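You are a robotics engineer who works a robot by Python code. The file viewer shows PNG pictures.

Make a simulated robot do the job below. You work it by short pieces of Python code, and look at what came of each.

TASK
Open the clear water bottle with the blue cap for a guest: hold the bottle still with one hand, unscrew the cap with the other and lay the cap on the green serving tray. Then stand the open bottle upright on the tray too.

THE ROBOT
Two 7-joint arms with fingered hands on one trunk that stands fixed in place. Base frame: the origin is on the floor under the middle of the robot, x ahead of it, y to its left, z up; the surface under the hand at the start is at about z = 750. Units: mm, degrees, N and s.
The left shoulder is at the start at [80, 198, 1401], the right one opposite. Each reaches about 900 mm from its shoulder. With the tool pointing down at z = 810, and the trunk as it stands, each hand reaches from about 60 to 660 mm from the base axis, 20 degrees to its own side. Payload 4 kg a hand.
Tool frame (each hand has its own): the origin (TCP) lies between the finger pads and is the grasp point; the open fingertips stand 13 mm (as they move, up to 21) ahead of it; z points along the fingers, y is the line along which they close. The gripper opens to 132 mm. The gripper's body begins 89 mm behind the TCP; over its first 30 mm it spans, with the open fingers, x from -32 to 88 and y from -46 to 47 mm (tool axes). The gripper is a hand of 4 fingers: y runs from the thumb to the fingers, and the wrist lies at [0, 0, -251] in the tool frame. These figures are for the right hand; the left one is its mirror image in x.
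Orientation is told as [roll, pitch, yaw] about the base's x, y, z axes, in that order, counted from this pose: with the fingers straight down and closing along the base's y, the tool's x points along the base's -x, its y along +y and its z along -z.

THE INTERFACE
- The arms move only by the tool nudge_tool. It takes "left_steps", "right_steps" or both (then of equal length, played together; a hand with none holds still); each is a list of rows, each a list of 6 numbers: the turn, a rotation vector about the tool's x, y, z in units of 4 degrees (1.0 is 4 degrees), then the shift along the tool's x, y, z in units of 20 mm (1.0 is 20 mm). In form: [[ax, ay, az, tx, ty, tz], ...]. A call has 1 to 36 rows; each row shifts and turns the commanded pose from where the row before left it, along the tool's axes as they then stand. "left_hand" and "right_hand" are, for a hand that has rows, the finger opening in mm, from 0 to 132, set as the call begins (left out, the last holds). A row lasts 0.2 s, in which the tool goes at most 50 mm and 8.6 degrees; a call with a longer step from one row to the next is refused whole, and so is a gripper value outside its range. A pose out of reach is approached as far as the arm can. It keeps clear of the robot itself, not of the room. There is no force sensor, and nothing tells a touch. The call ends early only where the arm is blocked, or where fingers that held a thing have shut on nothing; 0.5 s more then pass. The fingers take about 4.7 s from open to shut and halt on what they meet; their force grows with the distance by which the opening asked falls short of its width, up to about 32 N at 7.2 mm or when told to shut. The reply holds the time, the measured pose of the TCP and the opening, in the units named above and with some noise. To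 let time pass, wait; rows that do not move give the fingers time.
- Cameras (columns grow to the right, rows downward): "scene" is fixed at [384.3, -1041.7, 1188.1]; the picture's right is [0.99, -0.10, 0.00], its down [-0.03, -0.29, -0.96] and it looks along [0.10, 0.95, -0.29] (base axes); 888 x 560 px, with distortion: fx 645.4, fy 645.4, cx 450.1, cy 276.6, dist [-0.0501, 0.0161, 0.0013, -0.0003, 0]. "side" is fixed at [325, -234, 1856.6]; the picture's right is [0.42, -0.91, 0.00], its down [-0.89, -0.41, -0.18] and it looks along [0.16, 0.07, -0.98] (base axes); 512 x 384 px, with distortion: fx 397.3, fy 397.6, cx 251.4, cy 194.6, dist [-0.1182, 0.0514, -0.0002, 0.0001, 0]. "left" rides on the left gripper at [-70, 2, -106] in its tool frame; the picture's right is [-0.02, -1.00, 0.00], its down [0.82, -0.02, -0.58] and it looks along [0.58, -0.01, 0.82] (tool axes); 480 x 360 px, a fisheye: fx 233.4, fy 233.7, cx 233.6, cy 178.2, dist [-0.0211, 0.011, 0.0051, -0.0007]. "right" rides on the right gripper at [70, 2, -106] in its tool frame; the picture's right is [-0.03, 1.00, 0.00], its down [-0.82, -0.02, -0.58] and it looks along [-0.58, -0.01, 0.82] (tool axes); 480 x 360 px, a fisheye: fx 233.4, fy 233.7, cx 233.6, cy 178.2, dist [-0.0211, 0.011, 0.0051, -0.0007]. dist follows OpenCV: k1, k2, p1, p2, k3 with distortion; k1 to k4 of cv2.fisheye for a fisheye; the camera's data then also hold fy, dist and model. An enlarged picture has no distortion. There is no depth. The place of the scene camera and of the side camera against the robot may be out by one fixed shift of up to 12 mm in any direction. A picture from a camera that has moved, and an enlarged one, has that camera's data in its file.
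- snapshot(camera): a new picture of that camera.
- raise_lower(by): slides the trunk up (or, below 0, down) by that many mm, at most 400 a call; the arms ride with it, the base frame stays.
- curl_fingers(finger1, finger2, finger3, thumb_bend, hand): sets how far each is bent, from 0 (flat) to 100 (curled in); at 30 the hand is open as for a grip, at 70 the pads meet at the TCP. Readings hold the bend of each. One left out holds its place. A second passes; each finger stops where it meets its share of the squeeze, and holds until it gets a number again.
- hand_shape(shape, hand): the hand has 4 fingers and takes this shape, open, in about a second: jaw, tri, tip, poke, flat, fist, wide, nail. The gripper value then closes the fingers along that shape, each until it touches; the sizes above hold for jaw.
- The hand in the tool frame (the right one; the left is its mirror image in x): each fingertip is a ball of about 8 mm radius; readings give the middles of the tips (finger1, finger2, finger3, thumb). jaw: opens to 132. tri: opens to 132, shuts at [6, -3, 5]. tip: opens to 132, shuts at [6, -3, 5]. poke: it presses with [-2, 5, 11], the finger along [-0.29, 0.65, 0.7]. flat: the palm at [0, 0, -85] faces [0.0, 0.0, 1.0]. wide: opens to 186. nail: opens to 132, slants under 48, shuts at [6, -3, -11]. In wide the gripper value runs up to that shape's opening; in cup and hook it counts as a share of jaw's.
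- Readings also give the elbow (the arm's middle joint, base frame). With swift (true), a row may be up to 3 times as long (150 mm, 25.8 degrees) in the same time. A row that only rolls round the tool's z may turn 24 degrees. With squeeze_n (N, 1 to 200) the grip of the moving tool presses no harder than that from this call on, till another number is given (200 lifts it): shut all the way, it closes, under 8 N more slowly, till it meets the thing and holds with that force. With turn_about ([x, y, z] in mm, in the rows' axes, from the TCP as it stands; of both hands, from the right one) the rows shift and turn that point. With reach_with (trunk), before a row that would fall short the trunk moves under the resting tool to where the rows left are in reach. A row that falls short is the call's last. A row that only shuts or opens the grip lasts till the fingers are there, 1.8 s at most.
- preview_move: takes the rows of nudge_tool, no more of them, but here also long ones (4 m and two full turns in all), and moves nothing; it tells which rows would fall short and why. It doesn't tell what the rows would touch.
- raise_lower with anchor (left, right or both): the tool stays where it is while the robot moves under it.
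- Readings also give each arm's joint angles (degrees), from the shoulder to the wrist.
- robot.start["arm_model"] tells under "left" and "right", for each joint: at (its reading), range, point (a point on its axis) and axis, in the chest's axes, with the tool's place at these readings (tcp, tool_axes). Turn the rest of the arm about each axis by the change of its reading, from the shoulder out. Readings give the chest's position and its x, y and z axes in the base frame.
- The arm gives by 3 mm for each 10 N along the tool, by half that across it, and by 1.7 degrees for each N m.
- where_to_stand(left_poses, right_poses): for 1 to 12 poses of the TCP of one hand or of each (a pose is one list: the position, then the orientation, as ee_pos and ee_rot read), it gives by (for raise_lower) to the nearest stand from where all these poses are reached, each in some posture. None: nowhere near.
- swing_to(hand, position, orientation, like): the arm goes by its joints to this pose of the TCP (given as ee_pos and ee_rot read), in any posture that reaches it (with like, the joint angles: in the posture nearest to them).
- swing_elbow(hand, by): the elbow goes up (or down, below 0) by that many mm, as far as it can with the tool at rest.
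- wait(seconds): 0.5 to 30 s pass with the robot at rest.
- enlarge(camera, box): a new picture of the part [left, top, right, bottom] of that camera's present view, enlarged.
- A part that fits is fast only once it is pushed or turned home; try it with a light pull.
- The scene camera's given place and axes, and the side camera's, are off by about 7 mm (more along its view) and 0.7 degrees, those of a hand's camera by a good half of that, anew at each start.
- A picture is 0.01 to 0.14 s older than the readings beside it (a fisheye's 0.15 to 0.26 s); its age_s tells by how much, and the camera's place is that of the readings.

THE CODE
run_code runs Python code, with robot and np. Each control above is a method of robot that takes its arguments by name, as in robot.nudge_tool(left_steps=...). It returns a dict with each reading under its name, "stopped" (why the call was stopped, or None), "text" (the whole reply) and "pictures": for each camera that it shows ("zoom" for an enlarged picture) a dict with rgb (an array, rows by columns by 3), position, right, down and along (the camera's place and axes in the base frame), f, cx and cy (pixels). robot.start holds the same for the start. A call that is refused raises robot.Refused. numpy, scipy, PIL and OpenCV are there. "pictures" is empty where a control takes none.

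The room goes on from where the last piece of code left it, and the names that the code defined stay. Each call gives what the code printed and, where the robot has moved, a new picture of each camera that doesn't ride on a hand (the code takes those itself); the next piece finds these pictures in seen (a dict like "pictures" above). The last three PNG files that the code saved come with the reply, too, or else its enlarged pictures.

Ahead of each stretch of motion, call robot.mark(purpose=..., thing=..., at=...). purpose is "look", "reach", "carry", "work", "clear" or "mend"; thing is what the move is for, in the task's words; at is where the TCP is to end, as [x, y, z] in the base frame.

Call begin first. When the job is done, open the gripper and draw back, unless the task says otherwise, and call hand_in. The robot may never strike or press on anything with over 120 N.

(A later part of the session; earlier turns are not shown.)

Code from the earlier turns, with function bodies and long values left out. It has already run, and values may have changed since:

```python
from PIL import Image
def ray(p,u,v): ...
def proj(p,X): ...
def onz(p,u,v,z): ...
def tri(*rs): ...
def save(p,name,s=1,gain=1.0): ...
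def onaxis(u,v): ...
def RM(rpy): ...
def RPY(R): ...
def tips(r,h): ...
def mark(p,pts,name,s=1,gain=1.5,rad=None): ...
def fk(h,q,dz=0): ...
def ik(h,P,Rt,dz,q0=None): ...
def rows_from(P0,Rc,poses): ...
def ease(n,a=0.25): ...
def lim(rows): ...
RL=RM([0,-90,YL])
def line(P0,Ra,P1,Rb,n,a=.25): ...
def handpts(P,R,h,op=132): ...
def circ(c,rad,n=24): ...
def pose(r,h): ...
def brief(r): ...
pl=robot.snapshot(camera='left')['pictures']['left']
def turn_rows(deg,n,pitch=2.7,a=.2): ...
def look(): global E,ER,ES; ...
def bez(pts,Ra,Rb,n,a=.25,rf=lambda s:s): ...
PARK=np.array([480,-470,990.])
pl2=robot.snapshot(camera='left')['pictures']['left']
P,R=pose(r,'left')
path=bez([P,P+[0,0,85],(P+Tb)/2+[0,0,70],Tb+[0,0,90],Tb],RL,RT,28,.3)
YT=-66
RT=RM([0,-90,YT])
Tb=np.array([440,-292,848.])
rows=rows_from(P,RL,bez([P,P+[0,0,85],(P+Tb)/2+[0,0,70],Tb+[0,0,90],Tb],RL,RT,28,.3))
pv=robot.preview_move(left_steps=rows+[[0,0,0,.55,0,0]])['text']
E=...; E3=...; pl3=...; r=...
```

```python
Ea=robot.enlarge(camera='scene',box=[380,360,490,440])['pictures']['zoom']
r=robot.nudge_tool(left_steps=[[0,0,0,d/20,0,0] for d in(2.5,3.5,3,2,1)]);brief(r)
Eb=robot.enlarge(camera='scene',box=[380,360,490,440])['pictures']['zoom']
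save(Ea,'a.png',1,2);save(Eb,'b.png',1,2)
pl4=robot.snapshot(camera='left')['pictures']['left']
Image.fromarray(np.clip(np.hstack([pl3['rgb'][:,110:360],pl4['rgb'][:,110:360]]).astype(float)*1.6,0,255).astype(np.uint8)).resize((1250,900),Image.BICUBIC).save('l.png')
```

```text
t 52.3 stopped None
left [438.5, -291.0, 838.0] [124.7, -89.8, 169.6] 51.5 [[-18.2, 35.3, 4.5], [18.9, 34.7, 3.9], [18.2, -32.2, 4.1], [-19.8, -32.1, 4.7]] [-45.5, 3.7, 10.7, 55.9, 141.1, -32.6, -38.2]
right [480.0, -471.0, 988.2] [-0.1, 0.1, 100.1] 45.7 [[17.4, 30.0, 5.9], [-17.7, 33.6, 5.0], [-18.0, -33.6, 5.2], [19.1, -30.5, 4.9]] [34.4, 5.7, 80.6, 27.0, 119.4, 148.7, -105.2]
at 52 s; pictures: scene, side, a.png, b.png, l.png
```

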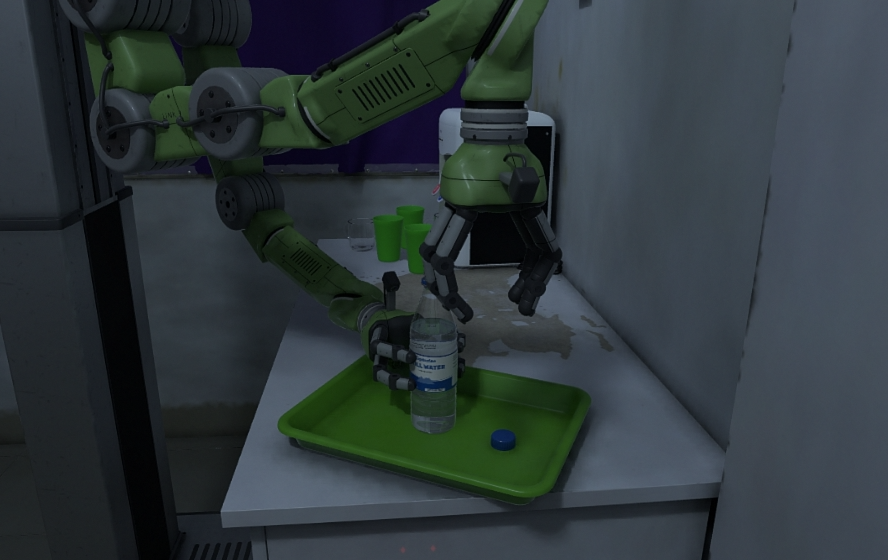

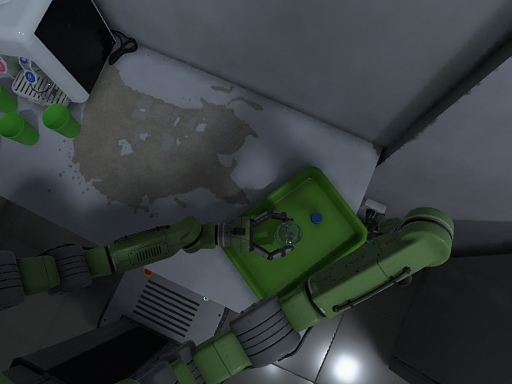

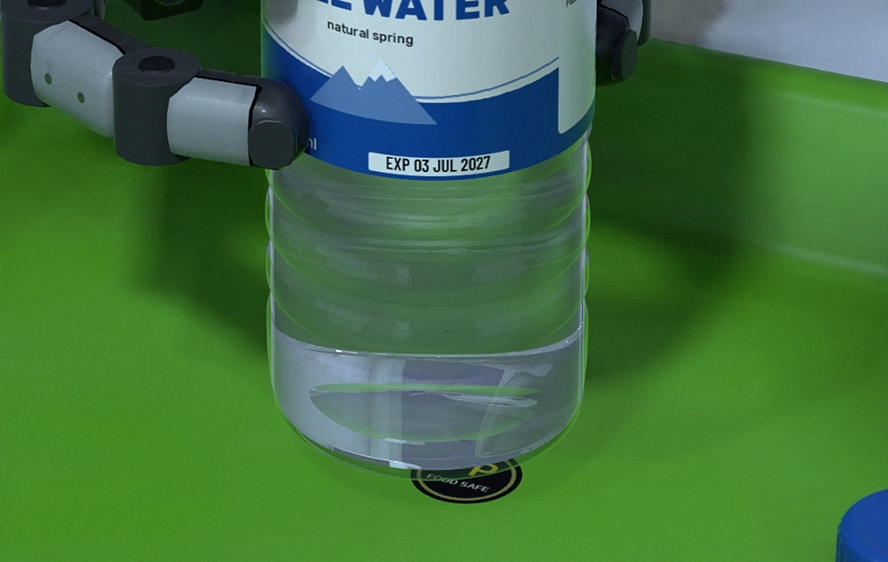

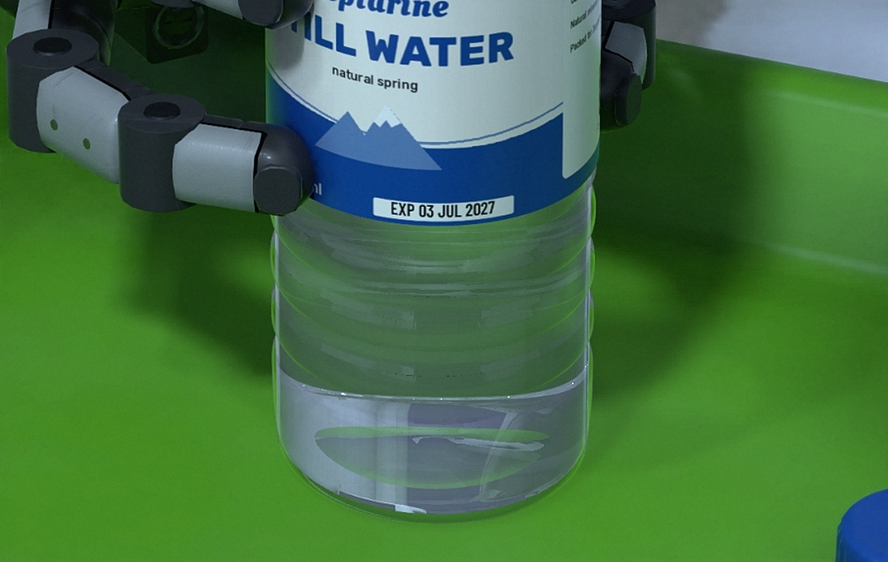

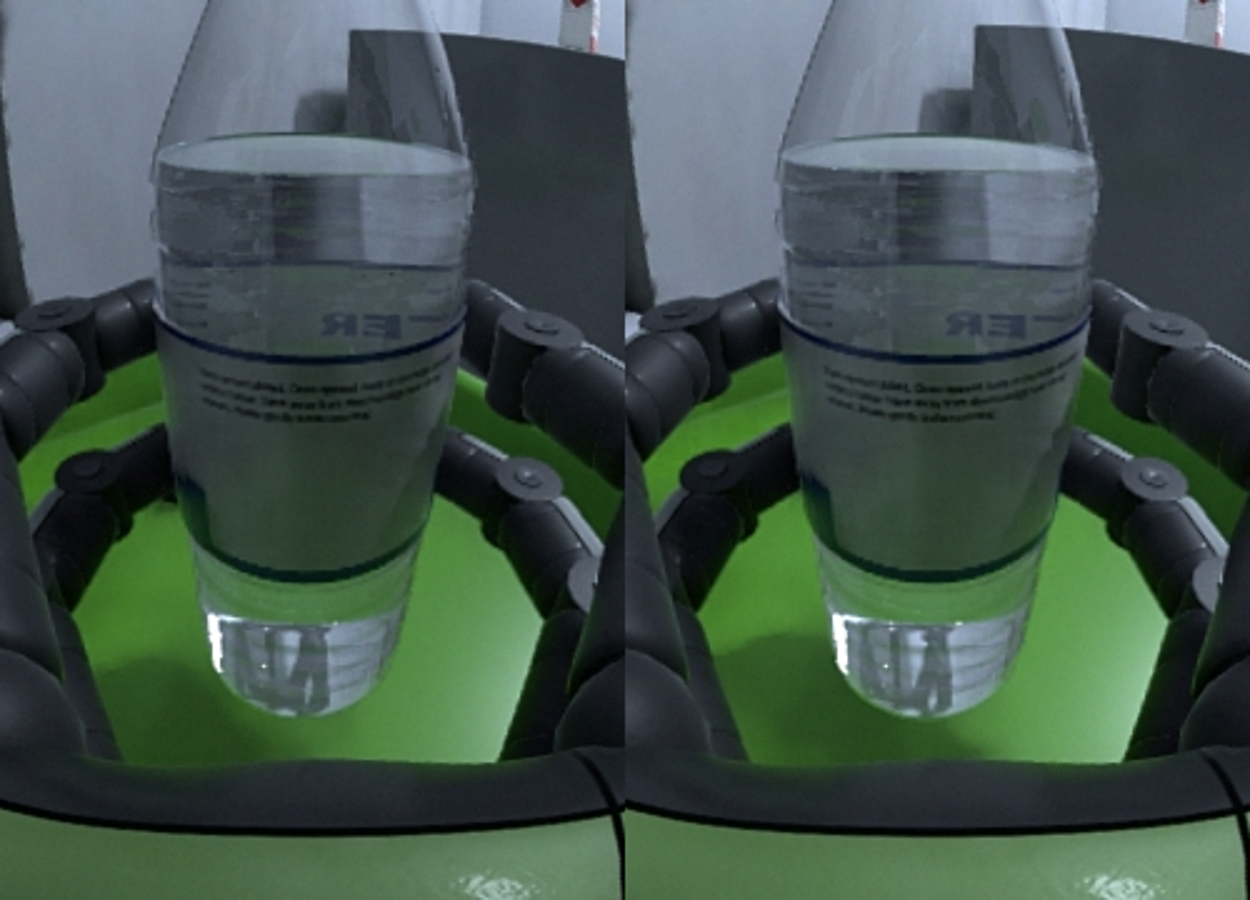

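```python
P,R=pose(r,'left');dT=RT[:,2];OUT=P-140*dT+[15,0,65]
robot.mark(purpose='clear',thing='open bottle',at=OUT.tolist())
r=robot.nudge_tool(left_steps=[[0]*6],left_hand=102);brief(r)
Eb=robot.enlarge(camera='scene',box=[380,360,490,440])['pictures']['zoom'];save(Eb,'b.png',1,2)
save(robot.snapshot(camera='left')['pictures']['left'],'l.png',2,1.5)
P,R=pose(r,'left')
rows=rows_from(P,RT,bez([P,P-35*dT+[0,0,38],OUT],RT,RT,10,.3));print(OUT,lim(rows),robot.preview_move(left_steps=rows)['text'])
```

```text
t 54.0 stopped None
left [438.7, -289.9, 836.3] [40.7, -89.7, -106.4] 96.8 [[-18.1, 58.8, 5.8], [17.9, 59.6, 4.6], [17.7, -58.7, 5.3], [-18.6, -58.6, 5.1]] [-45.4, 3.7, 10.6, 55.8, 141.1, -32.6, -38.2]
right [480.2, -471.2, 988.0] [-0.1, 0.1, 100.1] 45.7 [[17.4, 30.0, 5.9], [-17.7, 33.6, 5.0], [-18.0, -33.6, 5.2], [19.1, -30.5, 4.9]] [34.4, 5.7, 80.6, 26.9, 119.4, 148.7, -105.2]
[ 396.6 -163.1  903. ] (np.float64(0.0), np.float64(21.6)) every row is in reach
left fingertips at the last pose, as now bent (base frame): [[452.0, -144.0, 921.0], [452.0, -144.0, 885.0], [344.0, -192.0, 885.0], [344.0, -192.0, 922.0]]
at 54 s; pictures: scene, side, b.png, l.png
```

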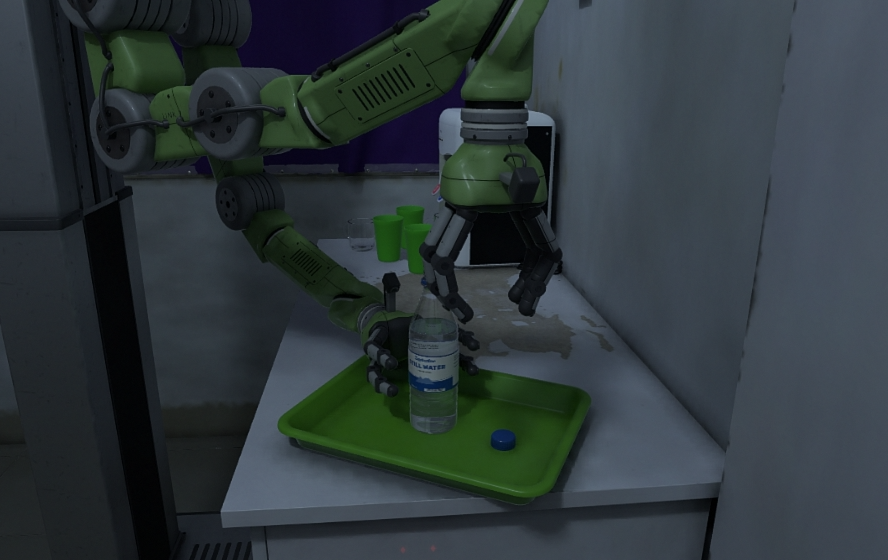

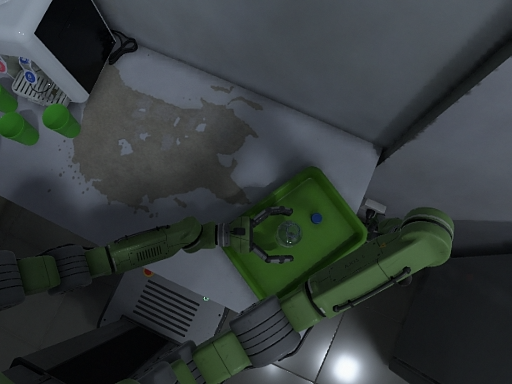

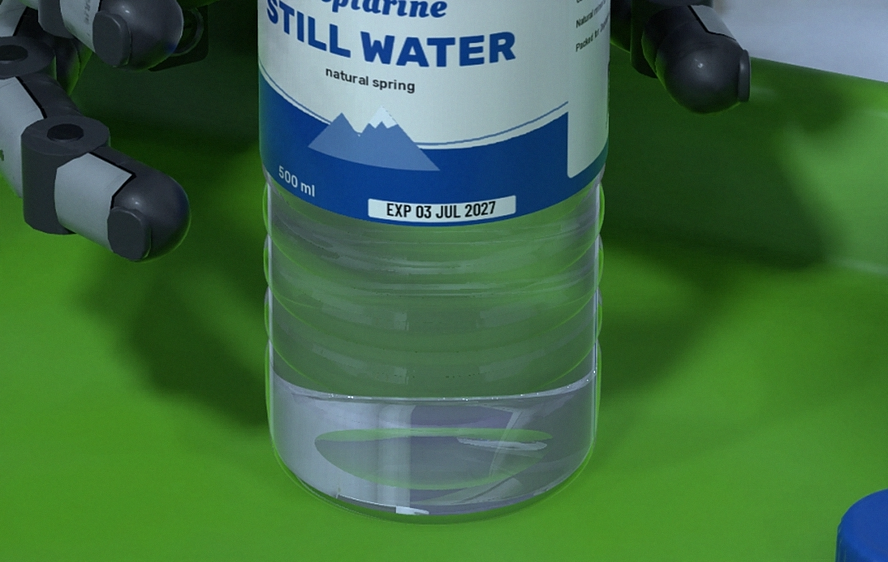

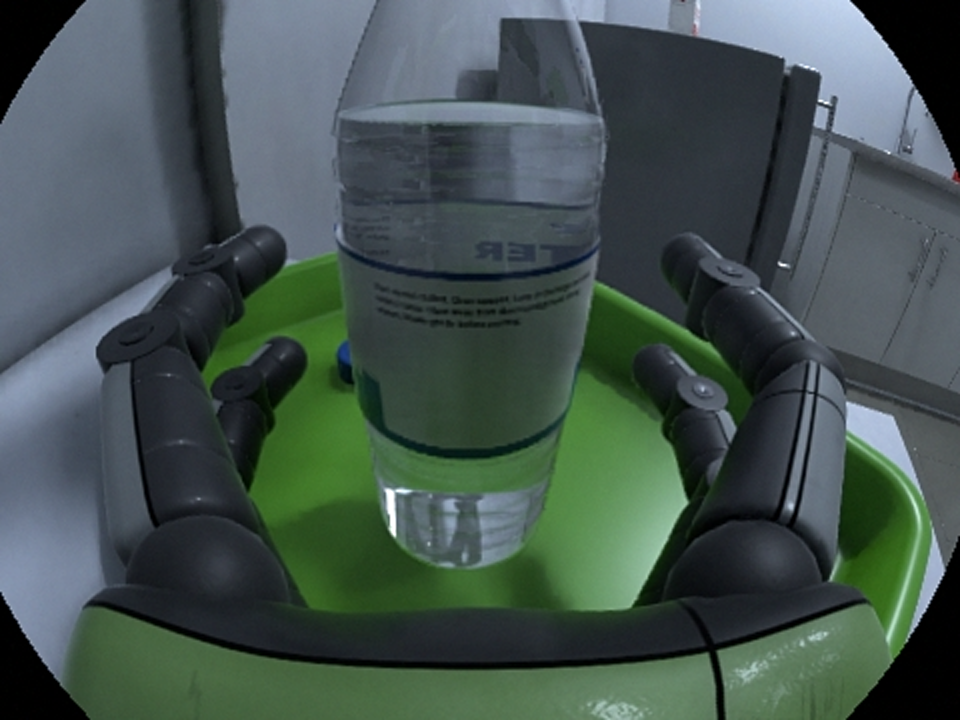

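```python
r=robot.nudge_tool(left_steps=rows);brief(r)
E=robot.enlarge(camera='scene',box=[260,260,610,520])['pictures']['zoom'];save(E,'b.png',1,1.8)
E3=robot.enlarge(camera='side',box=[200,155,380,315])['pictures']['zoom'];save(E3,'s.png',2,1.8)
save(robot.snapshot(camera='left')['pictures']['left'],'l.png',2,1.5)
```

```text
t 56.4 stopped None
left [396.3, -163.8, 904.2] [29.4, -89.8, -95.1] 96.8 [[-18.1, 58.8, 5.8], [17.9, 59.6, 4.6], [17.7, -58.7, 5.3], [-18.6, -58.6, 5.1]] [-31.7, -30.4, 30.7, 81.3, 112.5, -40.5, -4.4]
right [480.1, -471.2, 988.1] [-0.1, 0.1, 100.1] 45.7 [[17.4, 30.0, 5.9], [-17.7, 33.6, 5.0], [-18.0, -33.6, 5.2], [19.1, -30.5, 4.9]] [34.5, 5.9, 80.3, 26.9, 119.5, 148.6, -105.1]
at 56 s; pictures: scene, side, b.png, s.png, l.png
```

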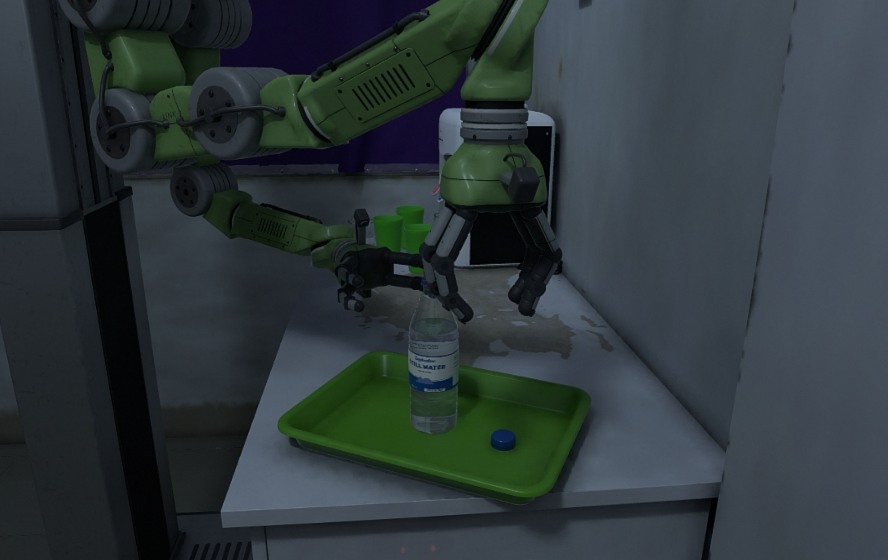

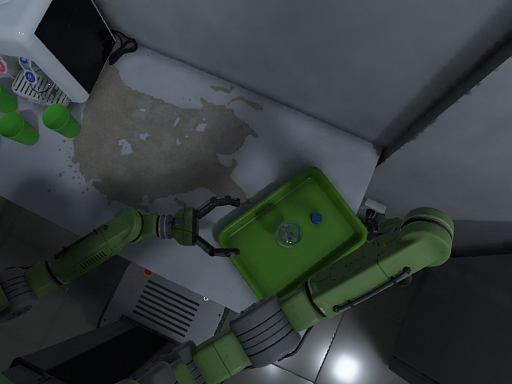

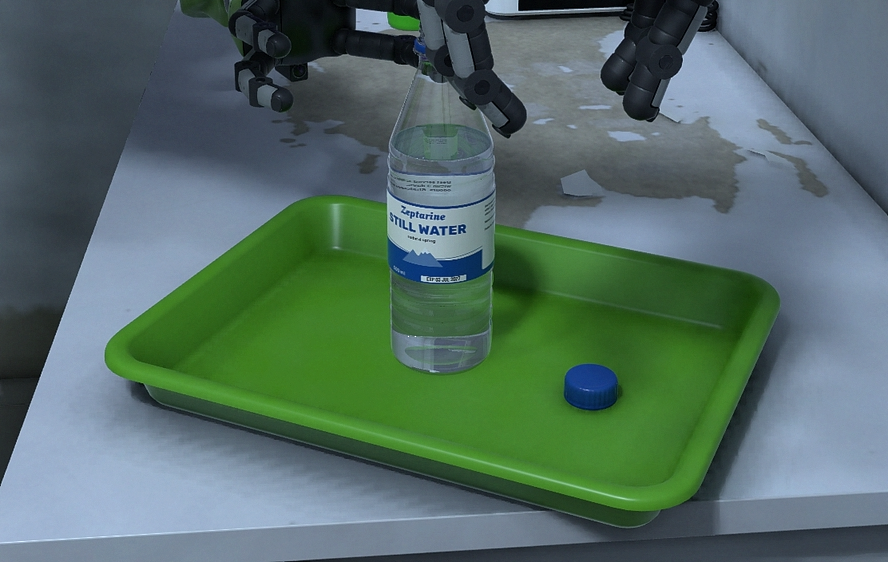

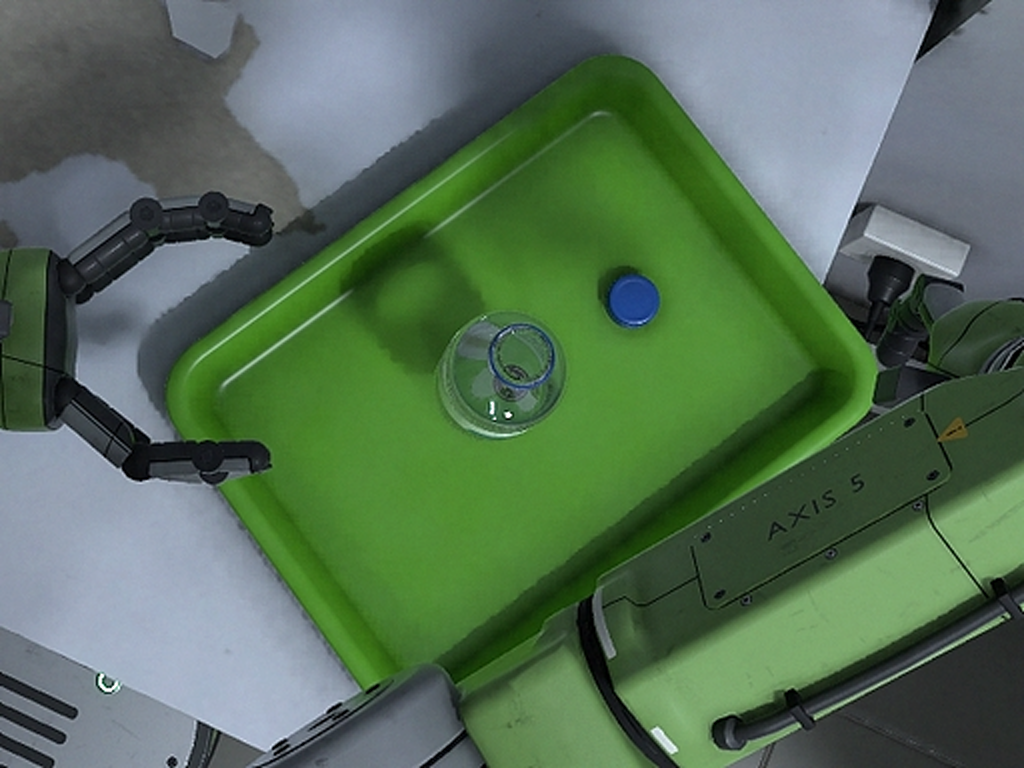

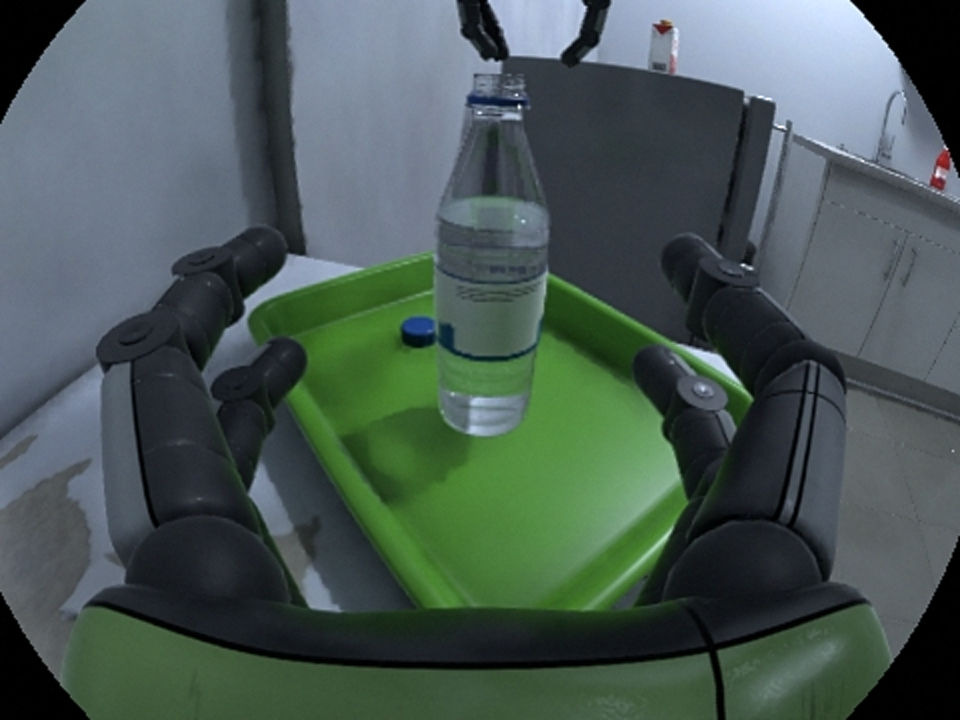

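Request:
hand_in()

```text
Handed in.
```

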